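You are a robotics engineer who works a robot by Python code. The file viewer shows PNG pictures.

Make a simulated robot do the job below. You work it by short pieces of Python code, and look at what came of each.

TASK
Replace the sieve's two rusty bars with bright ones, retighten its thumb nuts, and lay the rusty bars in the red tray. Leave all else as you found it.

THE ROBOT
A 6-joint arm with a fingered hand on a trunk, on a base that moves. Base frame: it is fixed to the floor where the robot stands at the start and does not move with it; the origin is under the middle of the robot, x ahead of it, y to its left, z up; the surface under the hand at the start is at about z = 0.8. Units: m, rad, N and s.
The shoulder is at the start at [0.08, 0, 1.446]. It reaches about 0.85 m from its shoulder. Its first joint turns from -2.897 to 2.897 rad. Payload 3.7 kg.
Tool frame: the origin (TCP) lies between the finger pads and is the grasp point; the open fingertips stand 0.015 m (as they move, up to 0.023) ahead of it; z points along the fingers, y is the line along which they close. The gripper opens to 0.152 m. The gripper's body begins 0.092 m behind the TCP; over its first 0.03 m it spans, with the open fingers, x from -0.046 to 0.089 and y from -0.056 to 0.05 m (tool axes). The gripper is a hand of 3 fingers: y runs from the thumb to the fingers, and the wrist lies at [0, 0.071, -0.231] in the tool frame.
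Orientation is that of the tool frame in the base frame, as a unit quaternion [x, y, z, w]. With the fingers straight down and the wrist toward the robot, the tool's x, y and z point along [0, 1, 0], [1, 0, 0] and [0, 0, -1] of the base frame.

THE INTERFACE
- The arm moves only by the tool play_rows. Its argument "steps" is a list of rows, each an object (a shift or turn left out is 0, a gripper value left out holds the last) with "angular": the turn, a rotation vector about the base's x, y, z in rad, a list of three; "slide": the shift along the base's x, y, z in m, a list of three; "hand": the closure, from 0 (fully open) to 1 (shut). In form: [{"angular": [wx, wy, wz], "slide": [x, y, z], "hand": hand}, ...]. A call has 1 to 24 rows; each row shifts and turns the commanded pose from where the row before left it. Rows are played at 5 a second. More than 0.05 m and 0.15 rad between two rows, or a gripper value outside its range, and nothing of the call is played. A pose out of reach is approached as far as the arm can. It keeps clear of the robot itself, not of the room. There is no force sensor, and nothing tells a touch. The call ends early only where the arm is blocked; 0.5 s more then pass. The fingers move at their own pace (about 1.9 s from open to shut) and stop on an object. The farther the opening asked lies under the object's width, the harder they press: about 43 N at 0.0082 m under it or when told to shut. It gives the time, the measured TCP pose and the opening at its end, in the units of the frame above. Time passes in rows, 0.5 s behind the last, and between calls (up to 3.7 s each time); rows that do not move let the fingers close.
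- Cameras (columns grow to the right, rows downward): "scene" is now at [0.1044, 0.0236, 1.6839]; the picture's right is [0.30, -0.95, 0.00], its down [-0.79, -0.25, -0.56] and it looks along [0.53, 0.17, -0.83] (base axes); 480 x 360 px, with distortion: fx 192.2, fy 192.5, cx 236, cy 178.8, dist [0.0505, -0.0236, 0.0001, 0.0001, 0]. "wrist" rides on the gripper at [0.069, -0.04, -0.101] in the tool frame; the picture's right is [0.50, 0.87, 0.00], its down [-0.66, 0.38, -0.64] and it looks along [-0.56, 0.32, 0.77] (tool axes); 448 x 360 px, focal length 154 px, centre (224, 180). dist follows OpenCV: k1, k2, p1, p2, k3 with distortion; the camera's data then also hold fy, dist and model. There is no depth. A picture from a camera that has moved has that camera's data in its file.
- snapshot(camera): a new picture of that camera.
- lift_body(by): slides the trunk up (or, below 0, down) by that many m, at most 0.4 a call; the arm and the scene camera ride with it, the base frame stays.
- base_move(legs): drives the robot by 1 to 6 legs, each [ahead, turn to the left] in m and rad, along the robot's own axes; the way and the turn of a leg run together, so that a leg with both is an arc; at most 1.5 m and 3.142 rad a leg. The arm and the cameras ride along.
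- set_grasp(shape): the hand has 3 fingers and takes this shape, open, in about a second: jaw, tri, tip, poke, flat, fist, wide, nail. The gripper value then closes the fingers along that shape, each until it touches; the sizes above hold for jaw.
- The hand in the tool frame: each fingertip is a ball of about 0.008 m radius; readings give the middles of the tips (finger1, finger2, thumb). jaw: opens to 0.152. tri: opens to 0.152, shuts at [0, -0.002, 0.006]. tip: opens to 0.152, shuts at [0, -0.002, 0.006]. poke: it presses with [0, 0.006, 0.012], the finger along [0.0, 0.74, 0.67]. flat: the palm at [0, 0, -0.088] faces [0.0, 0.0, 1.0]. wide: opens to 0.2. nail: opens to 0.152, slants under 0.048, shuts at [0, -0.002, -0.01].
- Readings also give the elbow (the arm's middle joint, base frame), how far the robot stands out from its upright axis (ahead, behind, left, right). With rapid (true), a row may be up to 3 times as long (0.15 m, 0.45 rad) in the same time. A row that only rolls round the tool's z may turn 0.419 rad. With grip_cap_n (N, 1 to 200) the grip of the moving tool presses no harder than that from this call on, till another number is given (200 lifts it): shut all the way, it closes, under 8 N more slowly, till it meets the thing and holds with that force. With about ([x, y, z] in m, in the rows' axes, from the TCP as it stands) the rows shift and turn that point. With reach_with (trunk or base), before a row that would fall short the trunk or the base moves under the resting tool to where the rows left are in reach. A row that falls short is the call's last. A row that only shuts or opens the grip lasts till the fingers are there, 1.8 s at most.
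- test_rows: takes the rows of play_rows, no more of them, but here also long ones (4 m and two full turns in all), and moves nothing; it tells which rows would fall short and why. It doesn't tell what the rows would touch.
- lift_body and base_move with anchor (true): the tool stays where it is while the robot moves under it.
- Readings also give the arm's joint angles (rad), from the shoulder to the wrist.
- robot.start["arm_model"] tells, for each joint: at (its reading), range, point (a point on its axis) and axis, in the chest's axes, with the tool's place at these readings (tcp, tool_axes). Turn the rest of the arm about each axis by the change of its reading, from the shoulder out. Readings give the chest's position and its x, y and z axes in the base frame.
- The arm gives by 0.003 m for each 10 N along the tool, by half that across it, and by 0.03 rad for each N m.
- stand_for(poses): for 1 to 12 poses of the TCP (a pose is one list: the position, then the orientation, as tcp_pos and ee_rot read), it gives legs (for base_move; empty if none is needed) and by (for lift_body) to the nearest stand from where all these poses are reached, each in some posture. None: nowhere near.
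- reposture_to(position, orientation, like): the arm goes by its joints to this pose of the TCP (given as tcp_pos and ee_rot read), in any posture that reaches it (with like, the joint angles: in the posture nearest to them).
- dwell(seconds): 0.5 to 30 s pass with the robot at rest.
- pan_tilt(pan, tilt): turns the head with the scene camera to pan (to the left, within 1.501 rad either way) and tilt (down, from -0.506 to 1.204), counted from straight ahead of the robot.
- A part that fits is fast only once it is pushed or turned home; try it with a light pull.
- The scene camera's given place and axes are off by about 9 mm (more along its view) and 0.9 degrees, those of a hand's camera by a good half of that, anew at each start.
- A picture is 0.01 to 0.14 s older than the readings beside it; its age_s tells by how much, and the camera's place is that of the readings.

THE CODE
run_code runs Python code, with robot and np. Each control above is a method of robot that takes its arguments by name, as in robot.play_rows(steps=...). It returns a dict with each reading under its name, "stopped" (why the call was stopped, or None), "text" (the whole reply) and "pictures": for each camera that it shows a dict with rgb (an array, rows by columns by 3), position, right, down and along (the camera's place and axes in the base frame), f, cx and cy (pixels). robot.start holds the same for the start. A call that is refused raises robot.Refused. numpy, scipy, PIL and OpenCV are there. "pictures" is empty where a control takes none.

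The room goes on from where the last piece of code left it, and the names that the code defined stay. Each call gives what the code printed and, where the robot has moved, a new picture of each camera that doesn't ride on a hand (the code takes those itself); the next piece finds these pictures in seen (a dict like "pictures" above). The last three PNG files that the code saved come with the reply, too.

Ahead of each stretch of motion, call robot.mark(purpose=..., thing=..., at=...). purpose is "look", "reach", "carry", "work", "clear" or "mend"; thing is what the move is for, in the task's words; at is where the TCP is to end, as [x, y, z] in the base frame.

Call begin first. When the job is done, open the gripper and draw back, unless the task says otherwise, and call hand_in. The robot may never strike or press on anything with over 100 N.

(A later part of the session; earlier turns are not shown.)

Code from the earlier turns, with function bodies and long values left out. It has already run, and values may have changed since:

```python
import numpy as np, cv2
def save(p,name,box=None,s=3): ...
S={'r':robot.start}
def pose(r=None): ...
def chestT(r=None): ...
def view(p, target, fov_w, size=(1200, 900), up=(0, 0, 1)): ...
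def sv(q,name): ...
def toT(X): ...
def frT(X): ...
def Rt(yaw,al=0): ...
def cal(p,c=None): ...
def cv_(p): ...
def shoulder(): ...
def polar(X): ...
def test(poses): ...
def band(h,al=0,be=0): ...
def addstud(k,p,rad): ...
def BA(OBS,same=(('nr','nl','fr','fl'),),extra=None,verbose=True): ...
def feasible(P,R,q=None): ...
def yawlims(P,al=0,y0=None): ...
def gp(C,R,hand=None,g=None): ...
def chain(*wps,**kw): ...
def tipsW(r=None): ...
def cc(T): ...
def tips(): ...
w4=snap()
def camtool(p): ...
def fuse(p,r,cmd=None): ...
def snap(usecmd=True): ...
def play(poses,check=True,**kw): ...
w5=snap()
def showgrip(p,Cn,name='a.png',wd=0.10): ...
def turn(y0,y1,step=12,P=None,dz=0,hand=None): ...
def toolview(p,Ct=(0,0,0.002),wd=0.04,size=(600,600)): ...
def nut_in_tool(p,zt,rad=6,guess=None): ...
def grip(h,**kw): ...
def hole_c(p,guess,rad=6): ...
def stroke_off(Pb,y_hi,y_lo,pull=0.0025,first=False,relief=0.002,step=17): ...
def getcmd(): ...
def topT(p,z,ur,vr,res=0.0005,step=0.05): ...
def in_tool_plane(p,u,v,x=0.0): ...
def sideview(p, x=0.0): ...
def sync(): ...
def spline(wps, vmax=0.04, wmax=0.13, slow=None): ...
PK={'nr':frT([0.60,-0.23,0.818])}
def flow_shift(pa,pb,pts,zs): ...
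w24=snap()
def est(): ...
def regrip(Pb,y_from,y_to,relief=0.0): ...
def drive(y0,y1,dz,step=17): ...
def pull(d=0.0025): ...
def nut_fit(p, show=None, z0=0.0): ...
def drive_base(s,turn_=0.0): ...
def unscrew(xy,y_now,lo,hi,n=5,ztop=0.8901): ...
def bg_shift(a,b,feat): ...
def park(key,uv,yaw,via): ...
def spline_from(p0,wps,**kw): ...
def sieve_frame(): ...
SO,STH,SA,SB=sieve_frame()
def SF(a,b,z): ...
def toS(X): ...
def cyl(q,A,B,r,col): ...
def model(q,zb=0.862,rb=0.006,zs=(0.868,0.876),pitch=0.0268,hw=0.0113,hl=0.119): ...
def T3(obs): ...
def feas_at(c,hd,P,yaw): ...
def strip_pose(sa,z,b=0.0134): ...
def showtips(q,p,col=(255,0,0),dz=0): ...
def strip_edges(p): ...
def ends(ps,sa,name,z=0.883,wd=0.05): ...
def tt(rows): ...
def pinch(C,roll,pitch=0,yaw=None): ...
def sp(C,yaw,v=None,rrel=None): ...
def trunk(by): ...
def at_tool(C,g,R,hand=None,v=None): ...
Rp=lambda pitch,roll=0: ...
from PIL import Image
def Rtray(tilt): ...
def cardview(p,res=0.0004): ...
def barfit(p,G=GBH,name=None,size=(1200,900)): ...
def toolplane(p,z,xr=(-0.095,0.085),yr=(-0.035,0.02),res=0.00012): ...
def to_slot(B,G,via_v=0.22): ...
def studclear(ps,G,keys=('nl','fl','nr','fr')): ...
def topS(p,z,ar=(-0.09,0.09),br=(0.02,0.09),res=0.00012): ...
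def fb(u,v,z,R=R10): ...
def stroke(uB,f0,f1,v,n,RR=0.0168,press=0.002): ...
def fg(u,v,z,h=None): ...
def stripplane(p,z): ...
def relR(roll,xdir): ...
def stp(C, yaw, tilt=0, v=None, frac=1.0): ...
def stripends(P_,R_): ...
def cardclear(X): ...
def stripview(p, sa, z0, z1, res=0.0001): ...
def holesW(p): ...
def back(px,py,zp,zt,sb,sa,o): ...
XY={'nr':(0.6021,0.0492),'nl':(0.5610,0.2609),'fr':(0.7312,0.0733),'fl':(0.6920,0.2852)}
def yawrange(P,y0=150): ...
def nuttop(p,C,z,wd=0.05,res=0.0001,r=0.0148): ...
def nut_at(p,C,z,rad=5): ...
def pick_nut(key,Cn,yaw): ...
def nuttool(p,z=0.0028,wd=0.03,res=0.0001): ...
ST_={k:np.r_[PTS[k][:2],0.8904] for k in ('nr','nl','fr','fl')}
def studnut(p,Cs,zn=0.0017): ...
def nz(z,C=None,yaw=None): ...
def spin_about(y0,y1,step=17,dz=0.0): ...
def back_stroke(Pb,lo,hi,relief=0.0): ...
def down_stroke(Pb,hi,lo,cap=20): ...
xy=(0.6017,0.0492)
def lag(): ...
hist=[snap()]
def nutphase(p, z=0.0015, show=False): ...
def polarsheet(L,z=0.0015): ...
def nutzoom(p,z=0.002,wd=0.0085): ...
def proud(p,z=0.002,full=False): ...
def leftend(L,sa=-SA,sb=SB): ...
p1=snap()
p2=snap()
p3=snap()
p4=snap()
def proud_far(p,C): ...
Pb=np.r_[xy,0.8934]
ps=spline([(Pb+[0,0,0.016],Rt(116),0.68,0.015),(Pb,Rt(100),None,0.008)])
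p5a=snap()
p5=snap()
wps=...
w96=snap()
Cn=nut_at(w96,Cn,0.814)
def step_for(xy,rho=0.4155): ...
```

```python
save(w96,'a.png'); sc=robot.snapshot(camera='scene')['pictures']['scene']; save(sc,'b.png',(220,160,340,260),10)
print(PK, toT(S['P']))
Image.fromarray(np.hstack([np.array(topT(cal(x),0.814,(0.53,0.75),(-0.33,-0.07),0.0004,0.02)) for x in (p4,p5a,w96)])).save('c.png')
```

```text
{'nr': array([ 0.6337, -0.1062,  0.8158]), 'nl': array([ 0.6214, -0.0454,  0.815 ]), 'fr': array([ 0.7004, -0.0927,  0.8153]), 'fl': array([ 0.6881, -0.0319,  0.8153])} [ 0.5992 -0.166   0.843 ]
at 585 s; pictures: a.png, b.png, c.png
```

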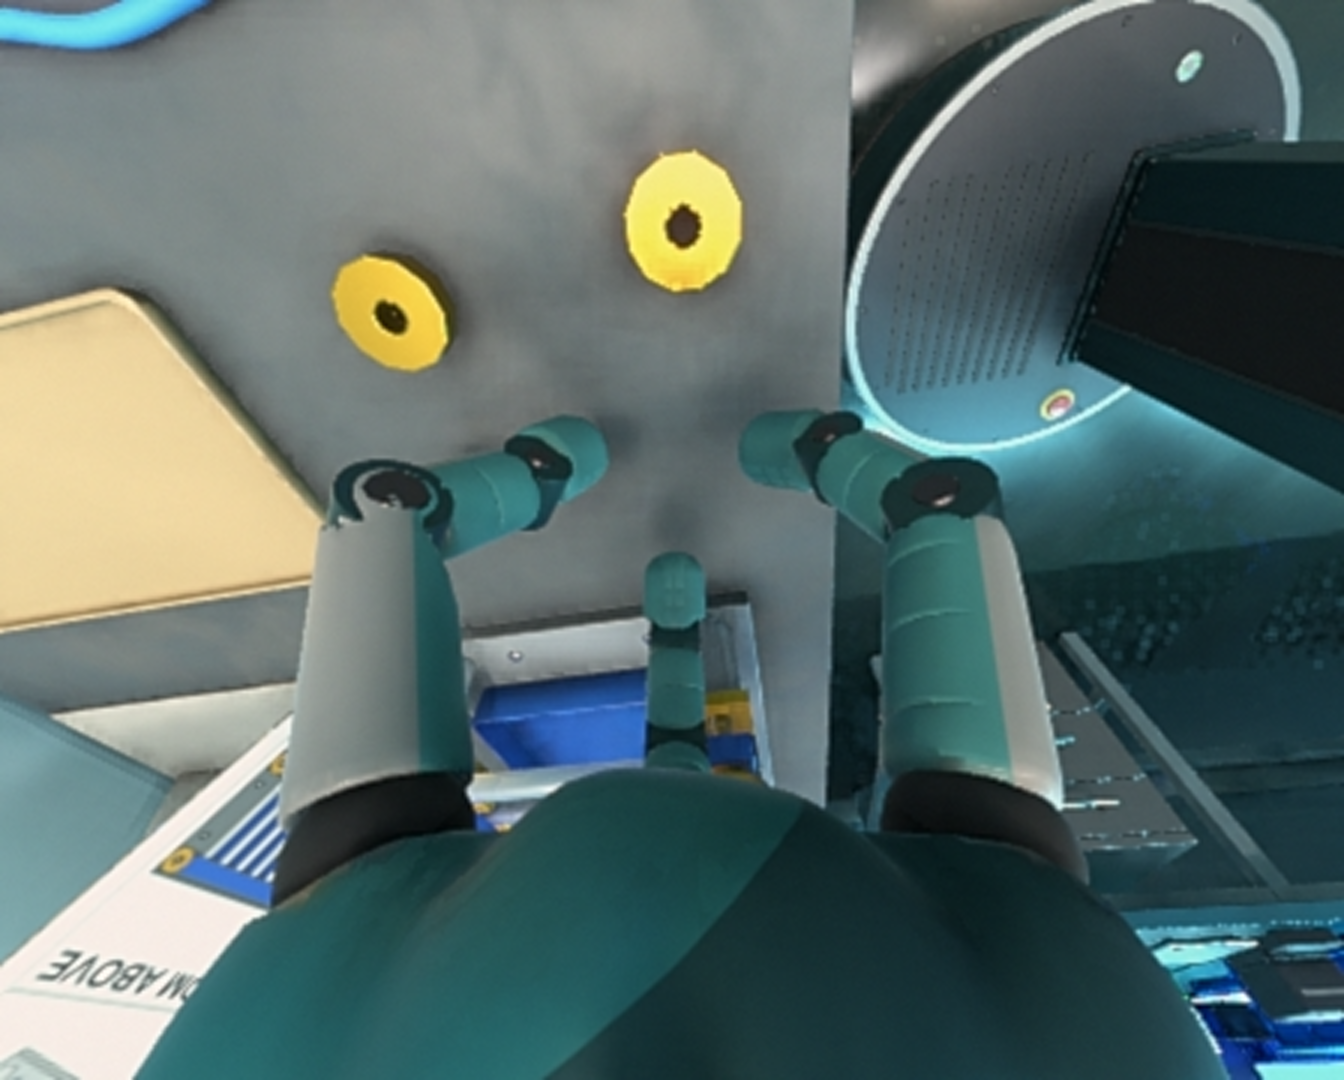

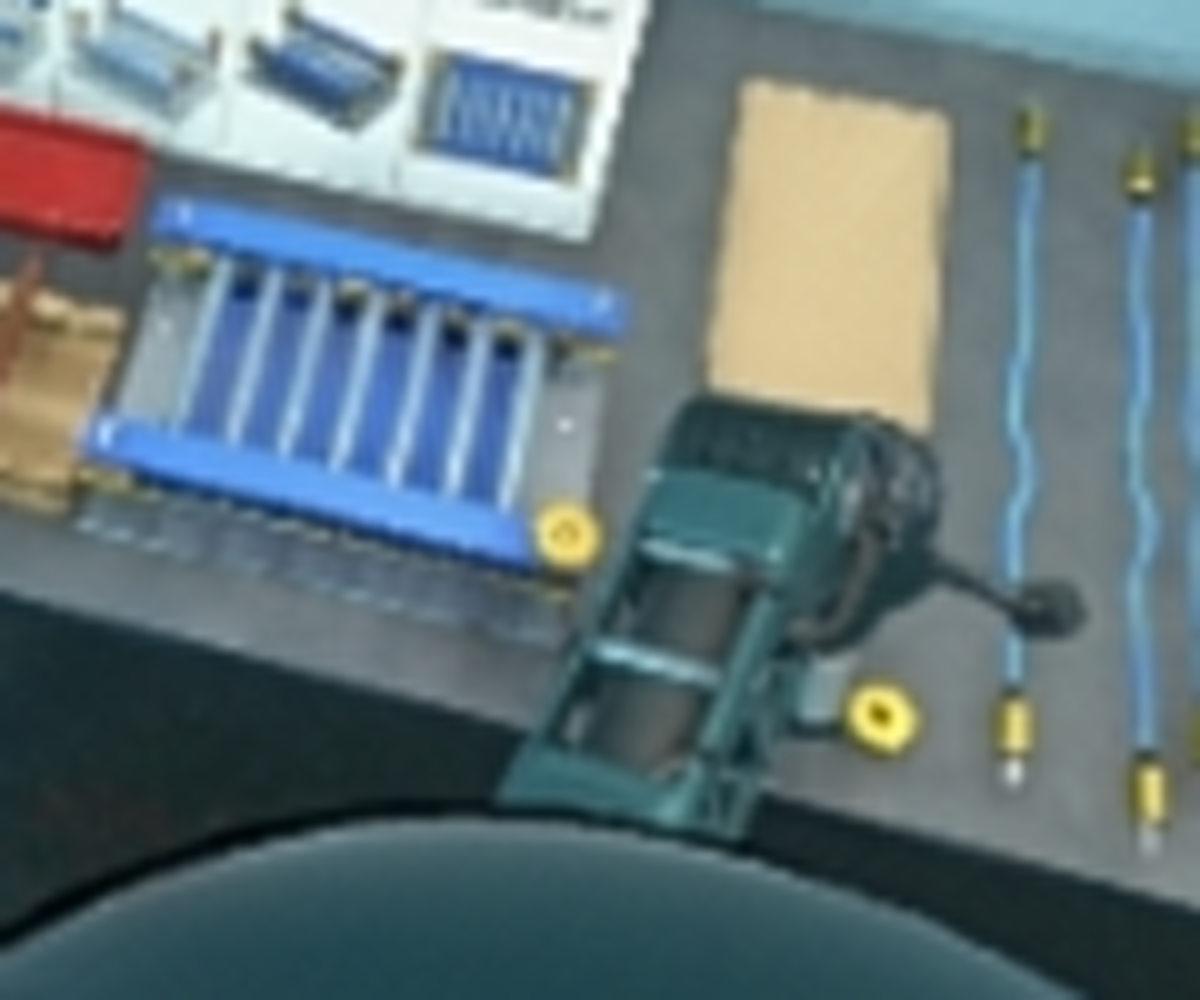

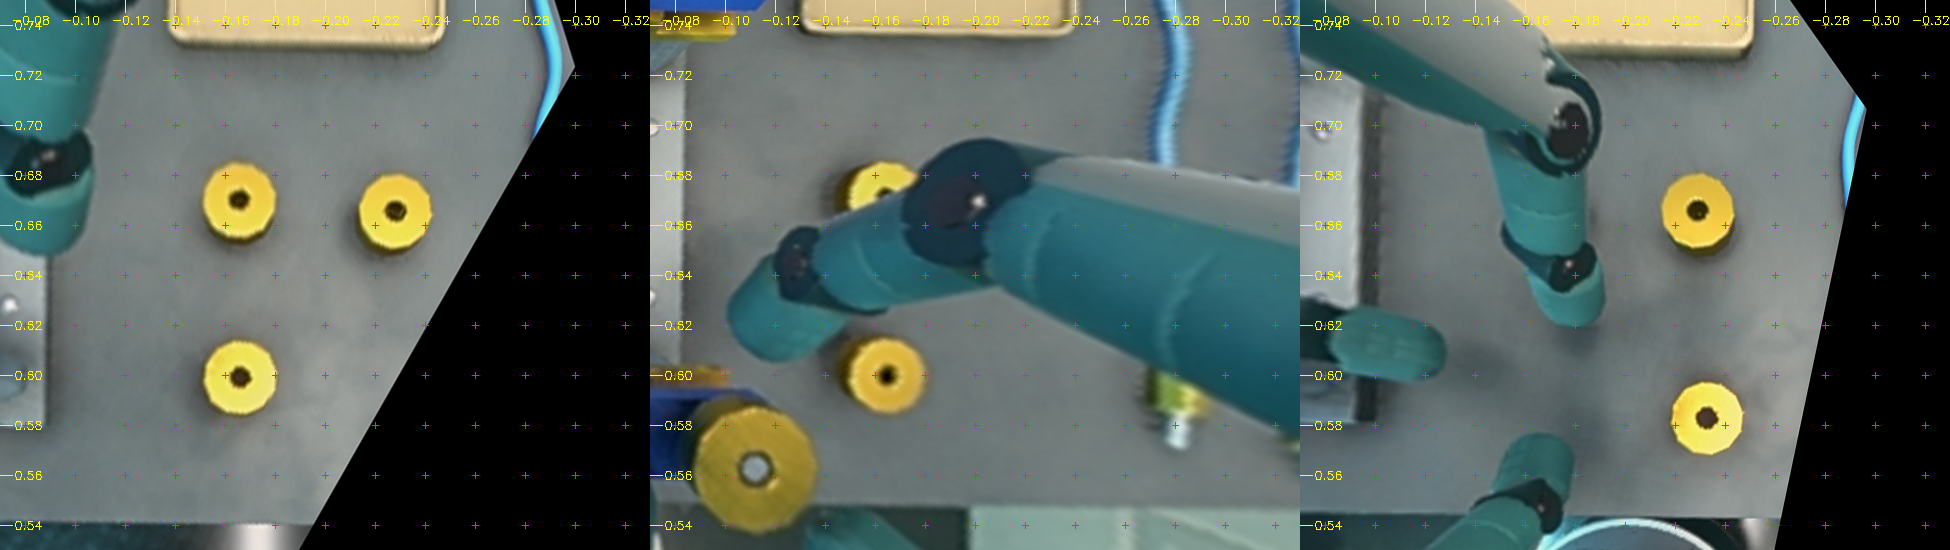

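```python
Cn=nut_at(w96,frT([0.583,-0.2327,0.814]),0.814,9); print(toT(Cn))
robot.mark(purpose='reach',thing='near left thumb nut',at=np.r_[Cn[:2],0.8166].tolist())
play(spline([(np.r_[Cn[:2],0.841],Rt(160),None,0.025)]))
w97=snap(); Cn2=nut_at(w97,Cn,0.814); print(Cn2-Cn)
Image.fromarray(nuttop(w97,Cn2,0.814)).save('a.png'); save(w97,'b.png')
```

```text
[ 0.5829 -0.2327  0.814 ]
t 586.2 P [ 0.6178 -0.1107  0.8409] yaw 159.4 z [-0.003  0.001 -1.   ] w 0.0443 stopped None q [0.429, 0.274, 0.0, 1.107, -0.084, -0.688, -3.014] chest [0.1116, 0.0066, 1.475]
  dev mm [ 0.3  1.6 -0.1] deg [ 0.03  0.16 -0.62]
[-0.0002 -0.0026  0.    ]
at 586 s; pictures: scene, a.png, b.png
```

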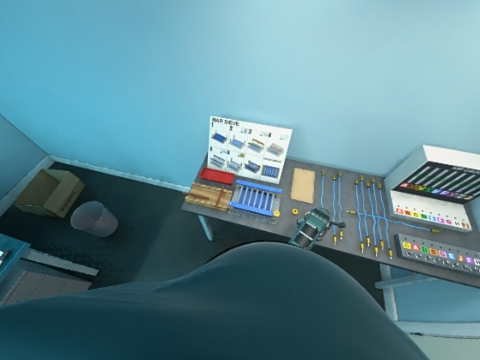

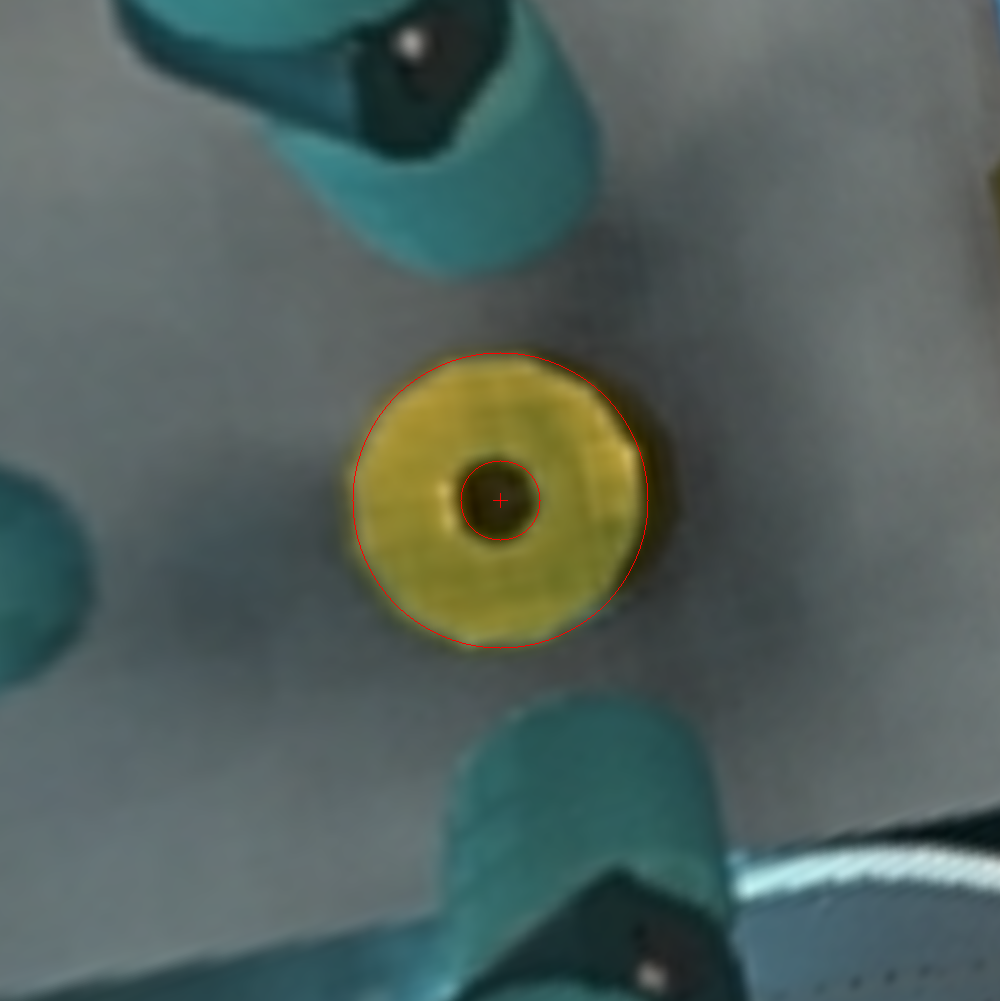

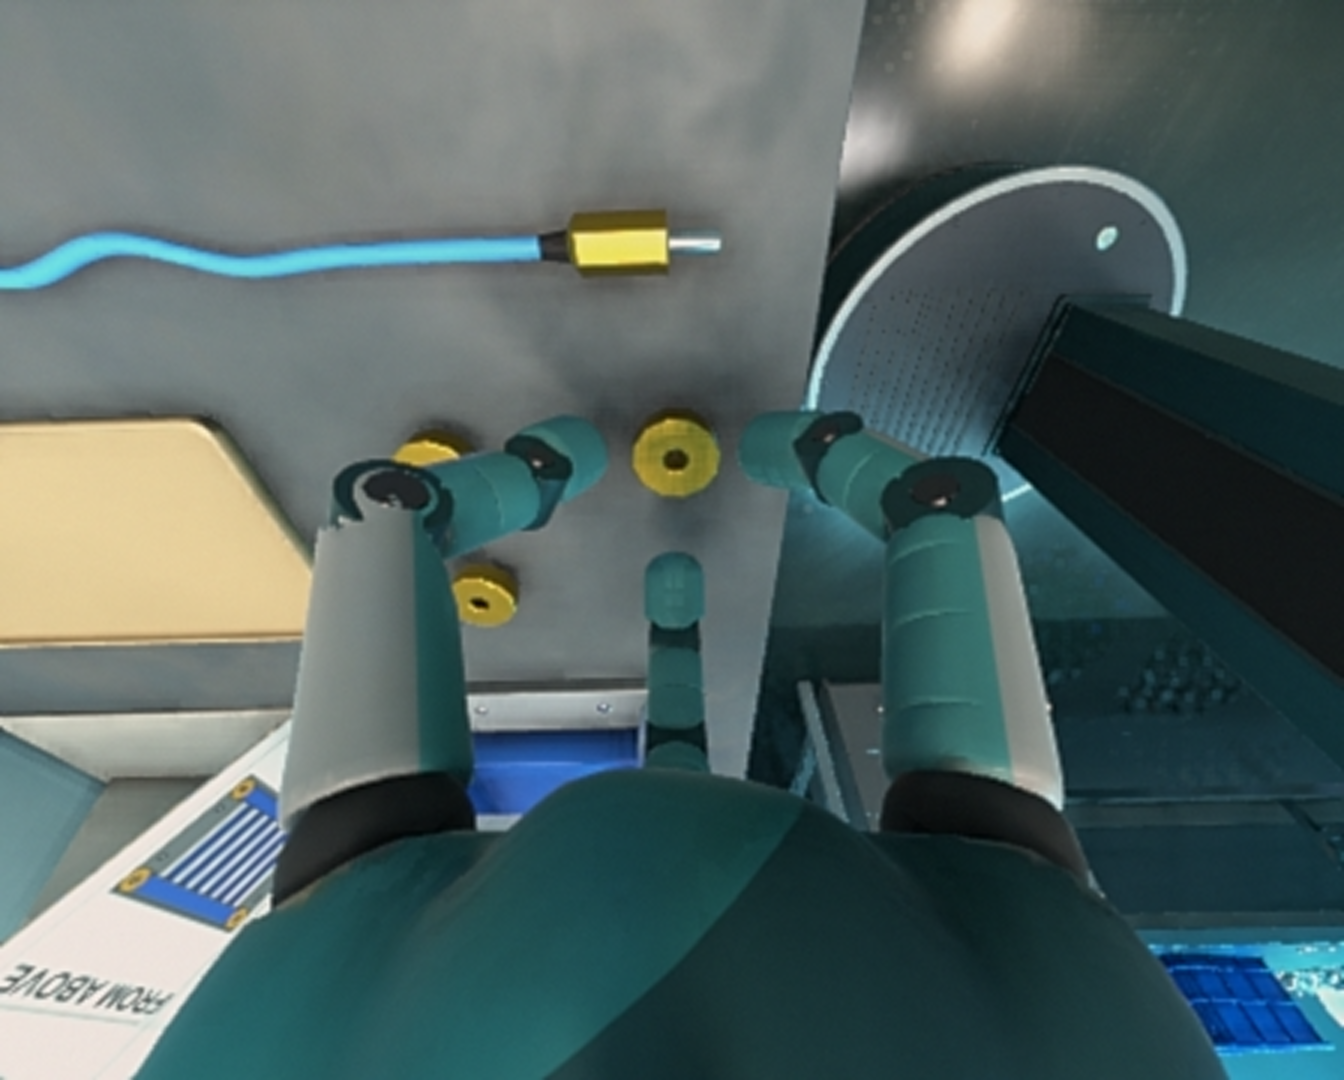

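```python
w97=snap(); Cn3=nut_at(w97,Cn,0.814); print(Cn3-Cn)
a,w98=pick_nut('nl',(Cn+Cn3)/2,160)
def holefit(p,z=0.002):
    P,R=p['tool']; c=cal(p); C=nut_in_tool(p,z,6)[0]; C=nut_in_tool(p,z,6,guess=P+R@C)[0]; return C
print(holefit(a,0.002),holefit(w98,0.002),cc(S['r']['fingertips']),a['tool'][0])
Image.fromarray(np.hstack([nuttool(a,0.002),nuttool(w98,0.002)])).save('a.png')
```

```text
[-0.0002 -0.0026  0.    ]
t 587.8 P [ 0.617  -0.1112  0.8168] yaw 159.8 z [-0.003 -0.002 -1.   ] w 0.0443 stopped None q [0.435, 0.312, 0.0, 0.949, -0.084, -0.569, -3.019] chest [0.1116, 0.0064, 1.475]
  dev mm [-0.5  1.8  0.2] deg [-0.13  0.19 -0.2 ]
tips [[0.0274, 0.0151, 0.0071], [-0.0267, 0.0156, 0.006], [0.0005, -0.0312, 0.0062]] centre tool (array([ 0.0002, -0.0001,  0.0064]), np.float64(0.03113566219775971)) world [ 0.617  -0.1114  0.8104]
t 589.4 P [ 0.6173 -0.1121  0.8166] yaw 159.8 z [-0.003 -0.002 -1.   ] w 0.0251 stopped None q [0.436, 0.316, 0.0, 0.942, -0.082, -0.565, -3.023] chest [0.1115, 0.0064, 1.475]
  dev mm [-0.2  0.9  0. ] deg [-0.13  0.19 -0.2 ]
tips [[0.0185, 0.01, 0.006], [-0.016, 0.009, 0.0057], [0.0004, -0.02, 0.0059]] centre tool (array([ 0.0015, -0.0002,  0.0059]), np.float64(0.019809662966845887)) world [ 0.617  -0.1136  0.8107]
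t 590.5 P [ 0.6189 -0.1121  0.8297] yaw 159.3 z [-0.001 -0.003 -1.   ] w 0.0248 stopped None q [0.433, 0.293, 0.0, 1.033, -0.087, -0.634, -3.011] chest [0.1117, 0.0063, 1.475]
  dev mm [1.4 0.9 0.1] deg [-0.16  0.03 -0.68]
tips [[0.0185, 0.01, 0.006], [-0.016, 0.009, 0.0057], [0.0004, -0.02, 0.0059]] centre tool (array([ 0.0015, -0.0002,  0.0059]), np.float64(0.019809662966845887)) world [ 0.6186 -0.1136  0.8238]
[ 0.0029 -0.0007  0.002 ] [ 0.0027 -0.0006  0.002 ] (array([ 0.0015, -0.0002,  0.0059]), np.float64(0.019809662966845887)) [ 0.6173 -0.112   0.8168]
at 591 s; pictures: scene, a.png
```

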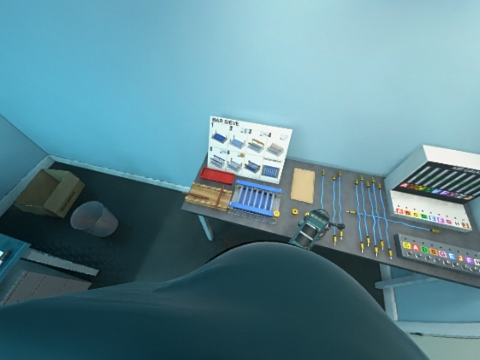

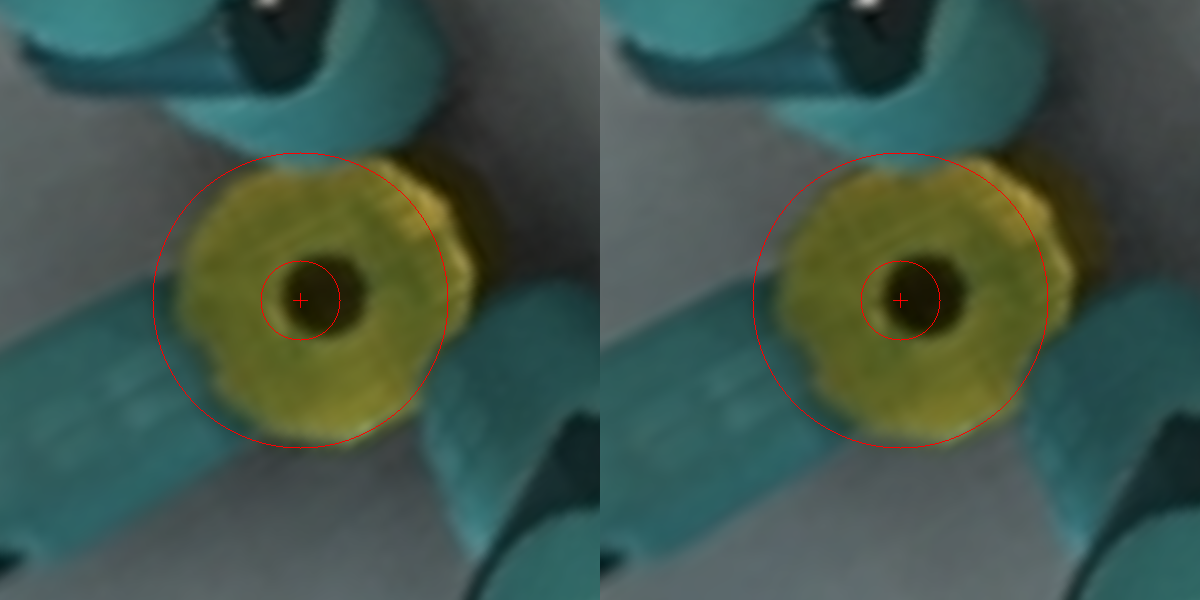

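```python
GN=np.array([0.0016,-0.0001,0.003])
play(spline([(S['P']+[0,0.004,0.045],Rt(163),None,0.028),(S['P']+[-0.03,0.045,0.10],Rt(168),None,0.035)]))
drive_base(0.0305)
print(polar(np.r_[XY['nl'],0.893]))
print(yawrange(np.r_[XY['nl'],0.899],170))
```

```text
Traceback (most recent call last):
  File "code182", line 2, in <module>
    play(spline([(S['P']+[0,0.004,0.045],Rt(163),None,0.028),(S['P']+[-0.03,0.045,0.10],Rt(168),None,0.035)]))
    ~~~~^^^^^^^^^^^^^^^^^^^^^^^^^^^^^^^^^^^^^^^^^^^^^^^^^^^^^^^^^^^^^^^^^^^^^^^^^^^^^^^^^^^^^^^^^^^^^^^^^^^^^^
  File "code26", line 27, in play
    if not t.startswith('every row'): raise RuntimeError(t)
                                      ^^^^^^^^^^^^^^^^^^^^^
RuntimeError: would fall short: row 1, 2, 4 (row 1: joint 6 at its end (1 is at the shoulder); short by 0.027 m and 0.035 rad; no clear posture reaches the last pose from here; it does with the base 0.1 m ahead and 0.0 to the left; it does with the tool turned by [-0.227, -0.14, 0.0] rad about the base axes; with reach_with the robot looks for a place from which the rows are in reach)
fingertips at the last pose, as now bent (base frame): [[0.574, -0.084, 0.924], [0.582, -0.051, 0.925], [0.607, -0.072, 0.924]]
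at 591 s; pictures: scene
```

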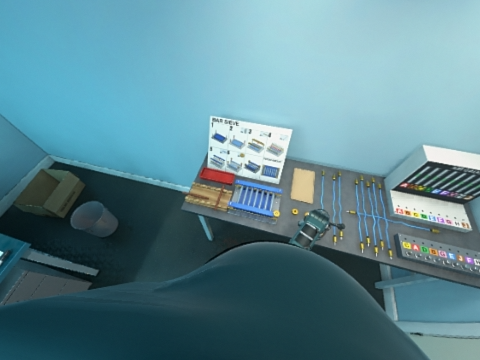

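```python
play(spline([(S['P']+[0,0.006,0.045],Rt(158),None,0.028),(S['P']+[-0.03,0.06,0.10],Rt(162),None,0.035)]))
drive_base(0.0305)
print(polar(np.r_[XY['nl'],0.893]))
print(yawrange(np.r_[XY['nl'],0.899],170))
```

```text
t 592.6 P [ 0.5874 -0.0529  0.9308] yaw 161.8 z [ 0.002  0.004 -1.   ] w 0.0253 stopped None q [0.302, 0.106, 0.0, 1.682, -0.117, -1.098, -2.958] chest [0.1117, 0.0064, 1.475]
  dev mm [-0.1  0.1  1.2] deg [ 0.23 -0.12 -0.23]
t 594.0 P [ 0.6195 -0.0503  0.9293] yaw 161.9 z [-0.001  0.002 -1.   ] w 0.0253 stopped None q [0.302, 0.108, 0.0, 1.679, -0.119, -1.098, -2.96] chest [0.1429, 0.0115, 1.4745]
heading change 0.0
sync mm [30.5  4.2  1.8]
(np.float64(0.4138674552075822), np.float64(35.003951394128904), np.float64(-0.581356))
[(213, 'row 3 (row 3: joint 6 at its end (1 is at the shoulder); short by 0.001 '), (-142, 'row 16 (row 16: joint 6 at its end (1 is at the shoulder); short by 0.00')]
at 594 s; pictures: scene
```

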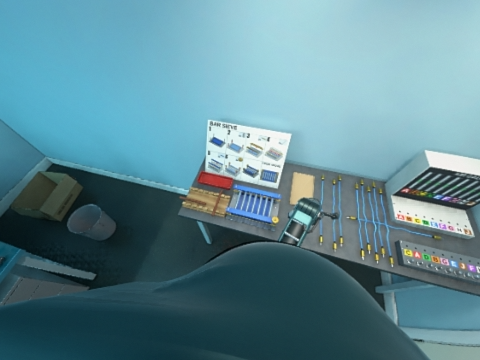

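```python
HI,LO=207,-137; Cs=ST_['nl']
wps=[at_tool(np.array([0.628,0.10,0.932]),GN,Rt(177),None,0.045),at_tool(np.r_[Cs[:2]+[0.012,-0.025],0.928],GN,Rt(202),None,0.04),at_tool(Cs+[0,0,0.031],GN,Rt(HI),None,0.015)]
play(spline(wps))
w99=snap(); Image.fromarray(studnut(w99,Cs,GN[2])).save('a.png')
P,R=w99['tool']; print('nut',P+R@GN,Cs)
```

```text
t 596.5 P [0.5604 0.2628 0.9231] yaw -153.1 z [-0.002  0.001 -1.   ] w 0.0245 stopped None q [-0.494, 0.145, 0.0, 1.6, -0.127, -1.061, -2.944] chest [0.1403, 0.0116, 1.4747]
  dev mm [-0.1 -0.3 -1.3] deg [ 0.06  0.1  -0.09]
nut [0.5616 0.2624 0.9206] [0.5613 0.2617 0.8904]
at 596 s; pictures: scene, a.png
```

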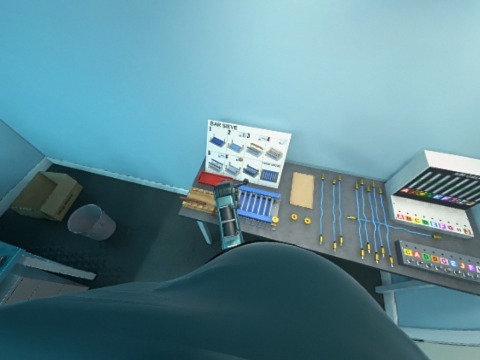

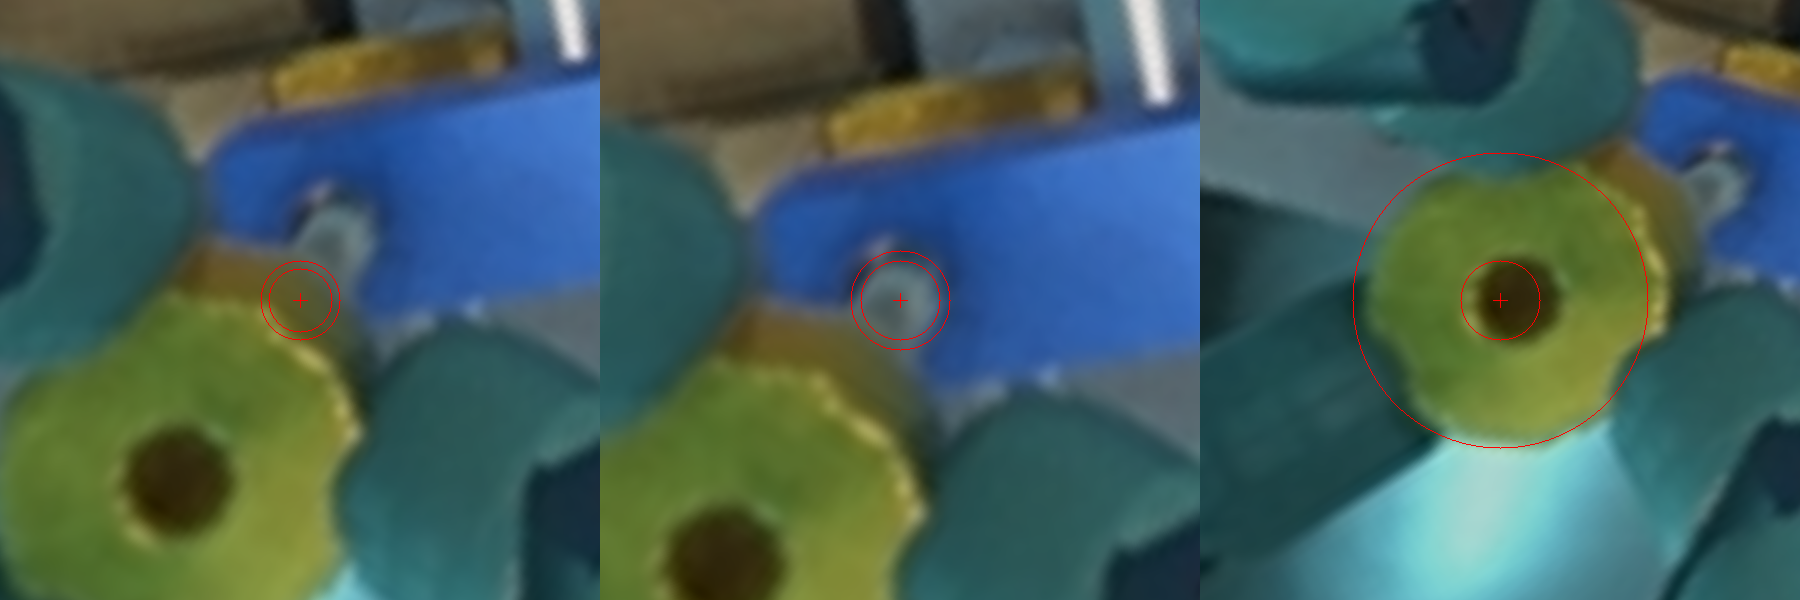

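```python
Cc=Cs+[-0.0001,-0.0006,0]
play([nz(z) for z in (0.915,0.909,0.906,0.9035,0.901,0.8985)])
w100=snap()
Image.fromarray(np.hstack([nuttool(w99,GN[2]),nuttool(w100,GN[2])])).save('a.png'); print(est())
```

```text
t 598.1 P [0.5603 0.263  0.9004] yaw -153.1 z [-0.002  0.001 -1.   ] w 0.0252 stopped None q [-0.49, 0.143, 0.0, 1.522, -0.129, -0.979, -2.936] chest [0.1402, 0.0116, 1.4747]
  dev mm [-0.1  0.5 -1.1] deg [ 0.06  0.1  -0.09]
(array([0.5603, 0.263 , 0.9004]), array([0.5601, 0.2635, 0.901 ]), array([0.5602, 0.2625, 0.9014]))
at 598 s; pictures: scene, a.png
```

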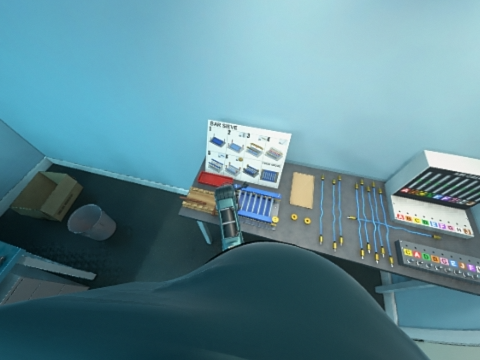

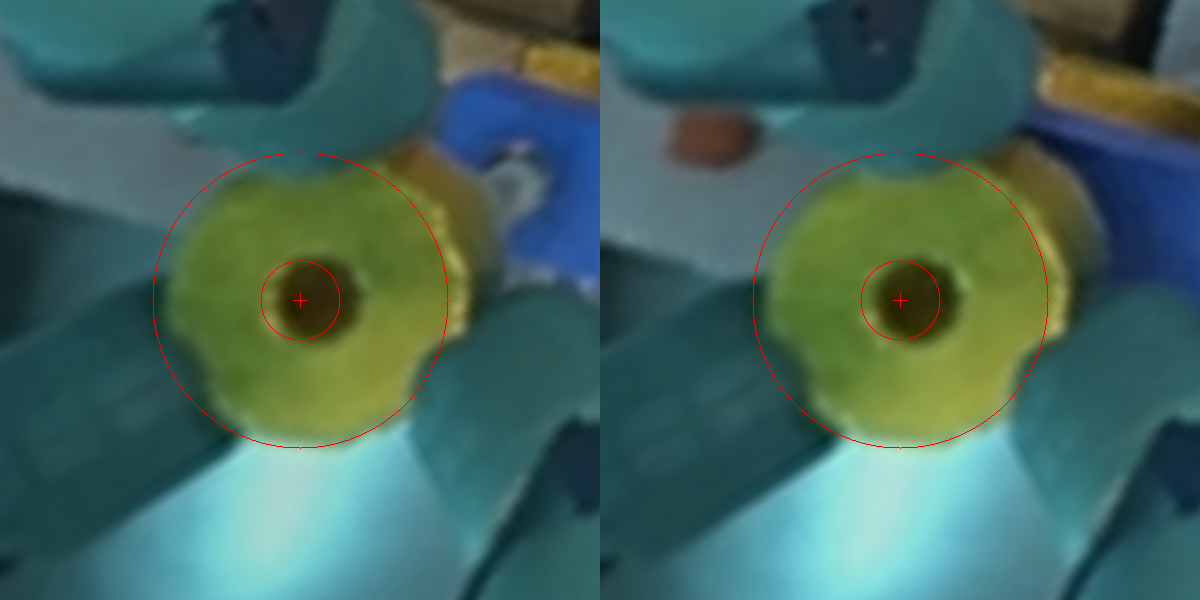

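```python
play([nz(z) for z in (0.8965,0.895,0.8939)])
robot.mark(purpose='work',thing='near left thumb nut',at=S['P'].tolist())
spin_about(HI,LO,18)
xy=tuple((Cc[:2]+np.array(XY['nl']))/2+[0.0001,0.0004]); print(xy); hist=[snap()]
Pb=np.r_[xy,0.8962]; back_stroke(Pb,LO,HI); hist.append(snap()); print(nut_fit(hist[-1]))
down_stroke(Pb,HI,LO); hist.append(snap()); tips()
Image.fromarray(np.hstack([nuttool(x,0.0025) for x in hist])).save('a.png')
```

```text
t 599.2 P [0.561  0.2628 0.8974] yaw -153.1 z [ 0.001  0.002 -1.   ] w 0.0252 stopped None q [-0.49, 0.145, 0.0, 1.506, -0.133, -0.965, -2.934] chest [0.1404, 0.0096, 1.4753]
  dev mm [0.6 0.3 0.5] deg [ 0.1  -0.06 -0.09]
t 603.8 P [0.5605 0.2621 0.8973] yaw -137.3 z [-0.002  0.005 -1.   ] w 0.0256 stopped None q [-0.431, 0.143, 0.0, 1.508, 0.134, -0.962, 2.941] chest [0.1412, 0.0115, 1.4741]
cmd vs planned [-0.1 -0.  -0.5]
(np.float64(0.561219192217282), np.float64(0.2614078308475839))
t 608.9 P [0.5613 0.2608 0.8954] yaw -152.8 z [ 0.004  0.002 -1.   ] w 0.0504 stopped None q [-0.487, 0.14, 0.0, 1.503, -0.129, -0.951, -2.943] chest [0.1414, 0.0112, 1.4741]
  dev mm [ 0.1 -0.6 -0.8] deg [ 0.14 -0.22  0.23]
[ 0.0008 -0.0009  0.0008]
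t 614.6 P [0.5609 0.2593 0.894 ] yaw -137.1 z [ 0.004  0.    -1.   ] w 0.0262 stopped None q [-0.429, 0.138, 0.0, 1.501, 0.131, -0.951, 2.934] chest [0.1411, 0.0113, 1.474]
  dev mm [-0.3 -2.1 -2.2] deg [ 0.01 -0.26 -0.13]
tips [[0.0152, 0.0091, 0.0055], [-0.0166, 0.0095, 0.0051], [0.0003, -0.0209, 0.0049]] centre tool (array([-0.0008, -0.0016,  0.0052]), np.float64(0.01929870248943833)) world [0.5616 0.261  0.8888]
at 615 s; pictures: scene, a.png
```

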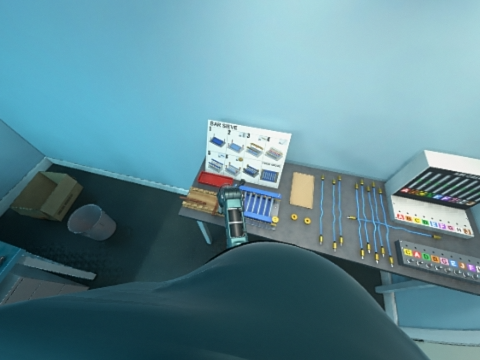

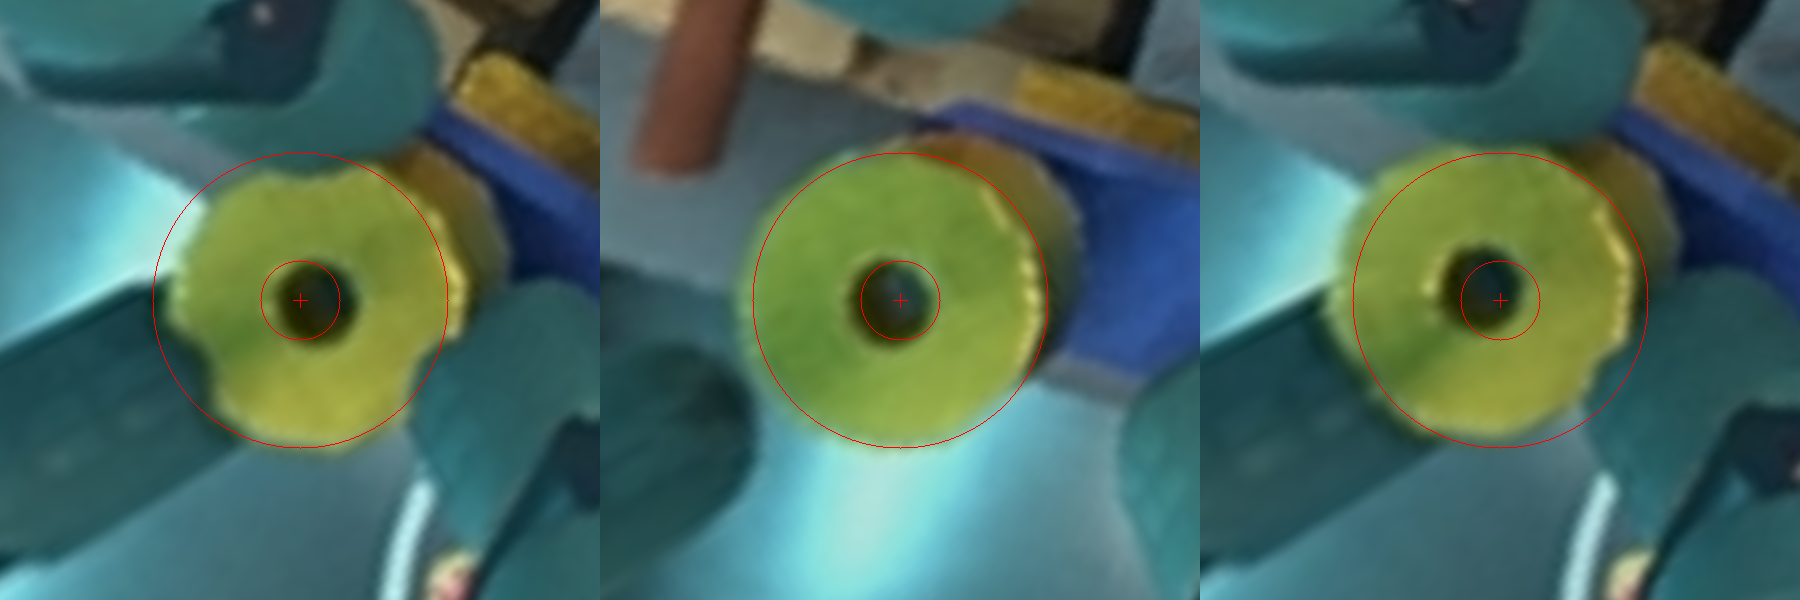

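```python
hist=[]
for z in (0.8952,0.8940):
    Pb=np.r_[xy,z]; back_stroke(Pb,LO,HI); hist.append(snap()); down_stroke(Pb,HI,LO); hist.append(snap()); print('lag',round(lag(),2),proud(hist[-2]),proud(hist[-1]))
Image.fromarray(np.hstack([nutzoom(x) for x in [w24]+hist])).save('a.png')
```

```text
t 619.8 P [0.5606 0.2616 0.8949] yaw -153.1 z [ 0.002  0.003 -1.   ] w 0.0499 stopped None q [-0.485, 0.141, 0.0, 1.501, -0.129, -0.951, -2.937] chest [0.1412, 0.0116, 1.4741]
  dev mm [-0.6  0.2 -0.3] deg [ 0.2  -0.12 -0.09]
t 625.7 P [0.5615 0.2628 0.8922] yaw -137.2 z [-0.003  0.003 -1.   ] w 0.0252 stopped None q [-0.428, 0.143, 0.0, 1.492, 0.141, -0.948, 2.932] chest [0.1411, 0.0127, 1.4744]
  dev mm [ 0.3  1.4 -3. ] deg [ 0.2   0.16 -0.18]
lag -0.18 -2.63 -2.02
t 630.8 P [0.5585 0.2612 0.895 ] yaw -153.3 z [ 0.006  0.001 -1.   ] w 0.0478 stopped None q [-0.489, 0.141, 0.0, 1.496, -0.138, -0.948, -2.929] chest [0.1356, 0.01, 1.4746]
  dev mm [-2.7 -0.2  1. ] deg [ 0.08 -0.32 -0.34]
t 636.2 P [0.5681 0.2686 0.8955] yaw -137.0 z [ 0.009  0.016 -1.   ] w 0.0224 stopped None q [-0.429, 0.154, 0.0, 1.487, 0.147, -0.935, 2.929] chest [0.1422, 0.0144, 1.4731]
  dev mm [6.9 7.2 1.5] deg [ 0.9  -0.52 -0.03]
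lag -0.03 -2.01 -102.19
at 636 s; pictures: scene, a.png
```

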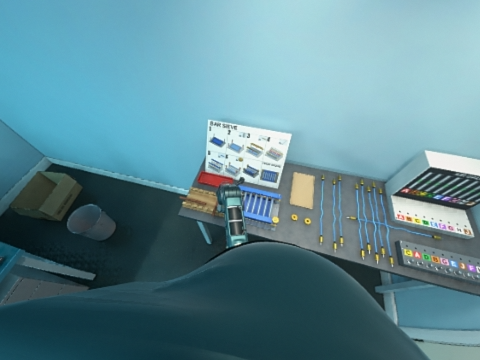

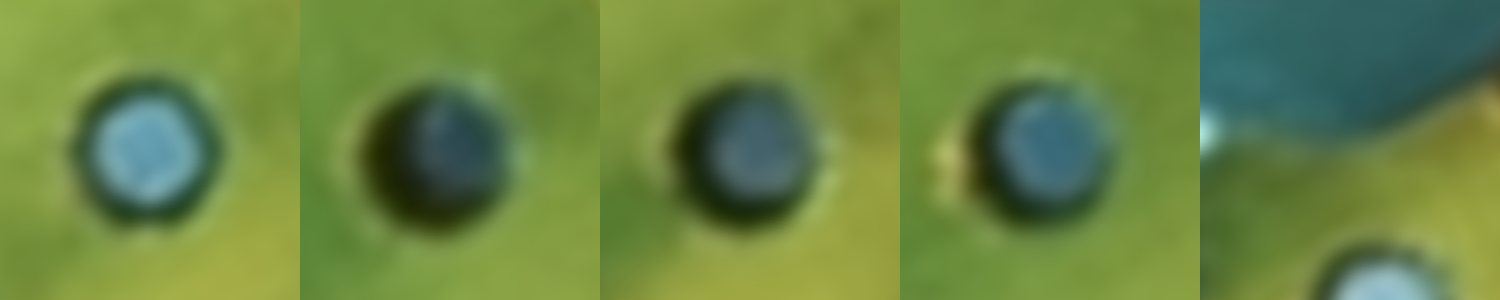

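```python
tips(); pA=hist[-1]; print(est())
grip(0.68); tips(); pB=snap(); print(est(),proud(pB))
Image.fromarray(np.hstack([nuttool(x,0.0025) for x in (hist[-2],pA,pB)])).save('a.png'); save(pB,'b.png')
```

```text
tips [[0.019, 0.0107, 0.0068], [-0.0184, 0.0111, 0.0048], [0.0002, -0.0091, 0.0021]] centre tool (array([0.0003, 0.0096, 0.0046]), np.float64(0.018743267077597166)) world [0.5612 0.2619 0.8909]
(array([0.5681, 0.2686, 0.8955]), array([0.5679, 0.2693, 0.8944]), array([0.5616, 0.2611, 0.8929]))
t 637.8 P [0.5608 0.2618 0.8932] yaw -137.3 z [ 0.002  0.004 -1.   ] w 0.0488 stopped None q [-0.429, 0.14, 0.0, 1.496, 0.136, -0.946, 2.934] chest [0.141, 0.0114, 1.4749]
  dev mm [-0.4  0.4 -0.8] deg [ 0.21 -0.09 -0.29]
tips [[0.0288, 0.017, 0.006], [-0.0279, 0.0165, 0.0069], [0.0002, -0.0324, 0.006]] centre tool (array([0.0006, 0.0004, 0.0063]), np.float64(0.03275286248193127)) world [0.561  0.2611 0.8869]
(array([0.5608, 0.2618, 0.8932]), array([0.5615, 0.2618, 0.8937]), array([0.5614, 0.2615, 0.893 ])) -0.71
at 638 s; pictures: scene, a.png, b.png
```

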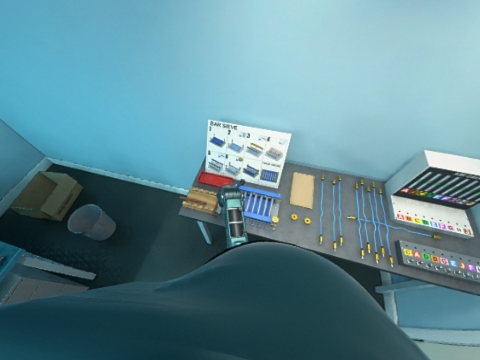

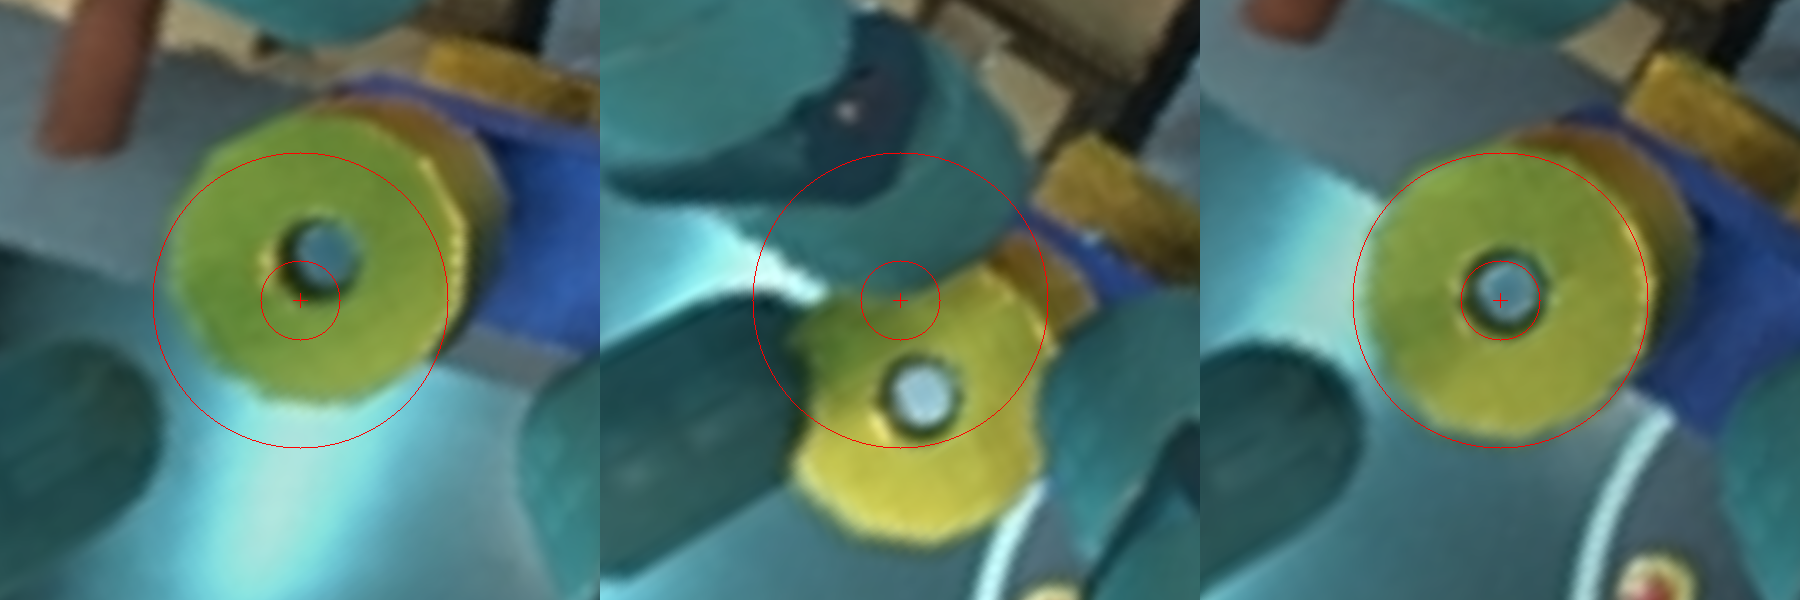

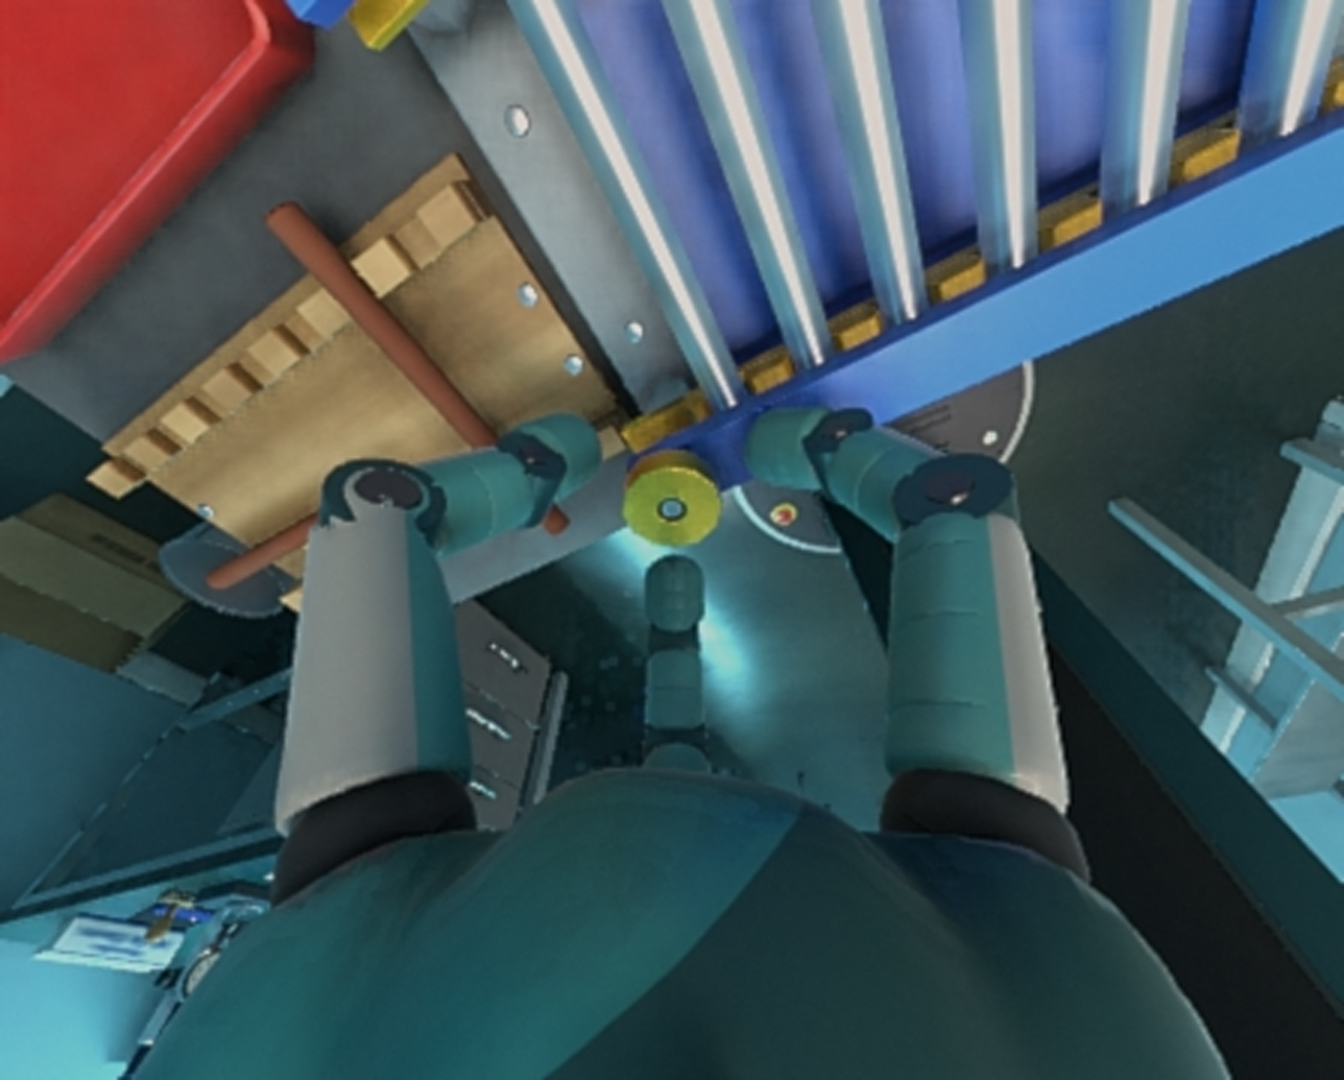

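```python
Pb=np.r_[xy,0.8934]
play([(Pb,Rt(LO+8),None)]+turn(LO+8,HI-20,21,P=Pb)+turn(HI-20,HI,8,P=Pb))
h=[snap()]; print('nut in tool',holefit(h[0],0.0028))
def tighten(Pb,y,steps,cap=25,stop=0.6,h=None,lo=None):
    for k,dy in enumerate(steps):
        y1=max(y-dy,lo if lo is not None else -999)
        play(([(Pb,S['R'],1.0)] if k==0 and cap else [])+turn(y,y1,10,P=Pb),**({'grip_cap_n':cap} if cap else {})); y=y1
        h.append(snap()); print('yaw',y,'lag',round(lag(),2),'proud',proud(h[-1]),S['r']['fingertips'])
        if lag()>stop or np.linalg.norm((pose()[0]-Pb)[:2])>0.0055: break
    return y
if np.linalg.norm(holefit(h[0],0.0028)[:2])<0.003:
    y=tighten(Pb,HI,(80,40,40),h=h)
Image.fromarray(polarsheet(h)).save('a.png')
Image.fromarray(np.hstack([nuttool(x,0.0025) for x in h[-3:]])).save('b.png')
```

```text
t 642.3 P [0.5549 0.2611 0.8917] yaw -153.3 z [-0.009  0.001 -1.   ] w 0.0488 stopped None q [-0.49, 0.136, 0.0, 1.496, -0.131, -0.953, -2.923] chest [0.1368, 0.0108, 1.475]
  dev mm [-6.3 -0.3 -1.7] deg [ 0.04  0.51 -0.34]
nut in tool [ 0.002  -0.006   0.0028]
at 642 s; pictures: scene, a.png, b.png
```

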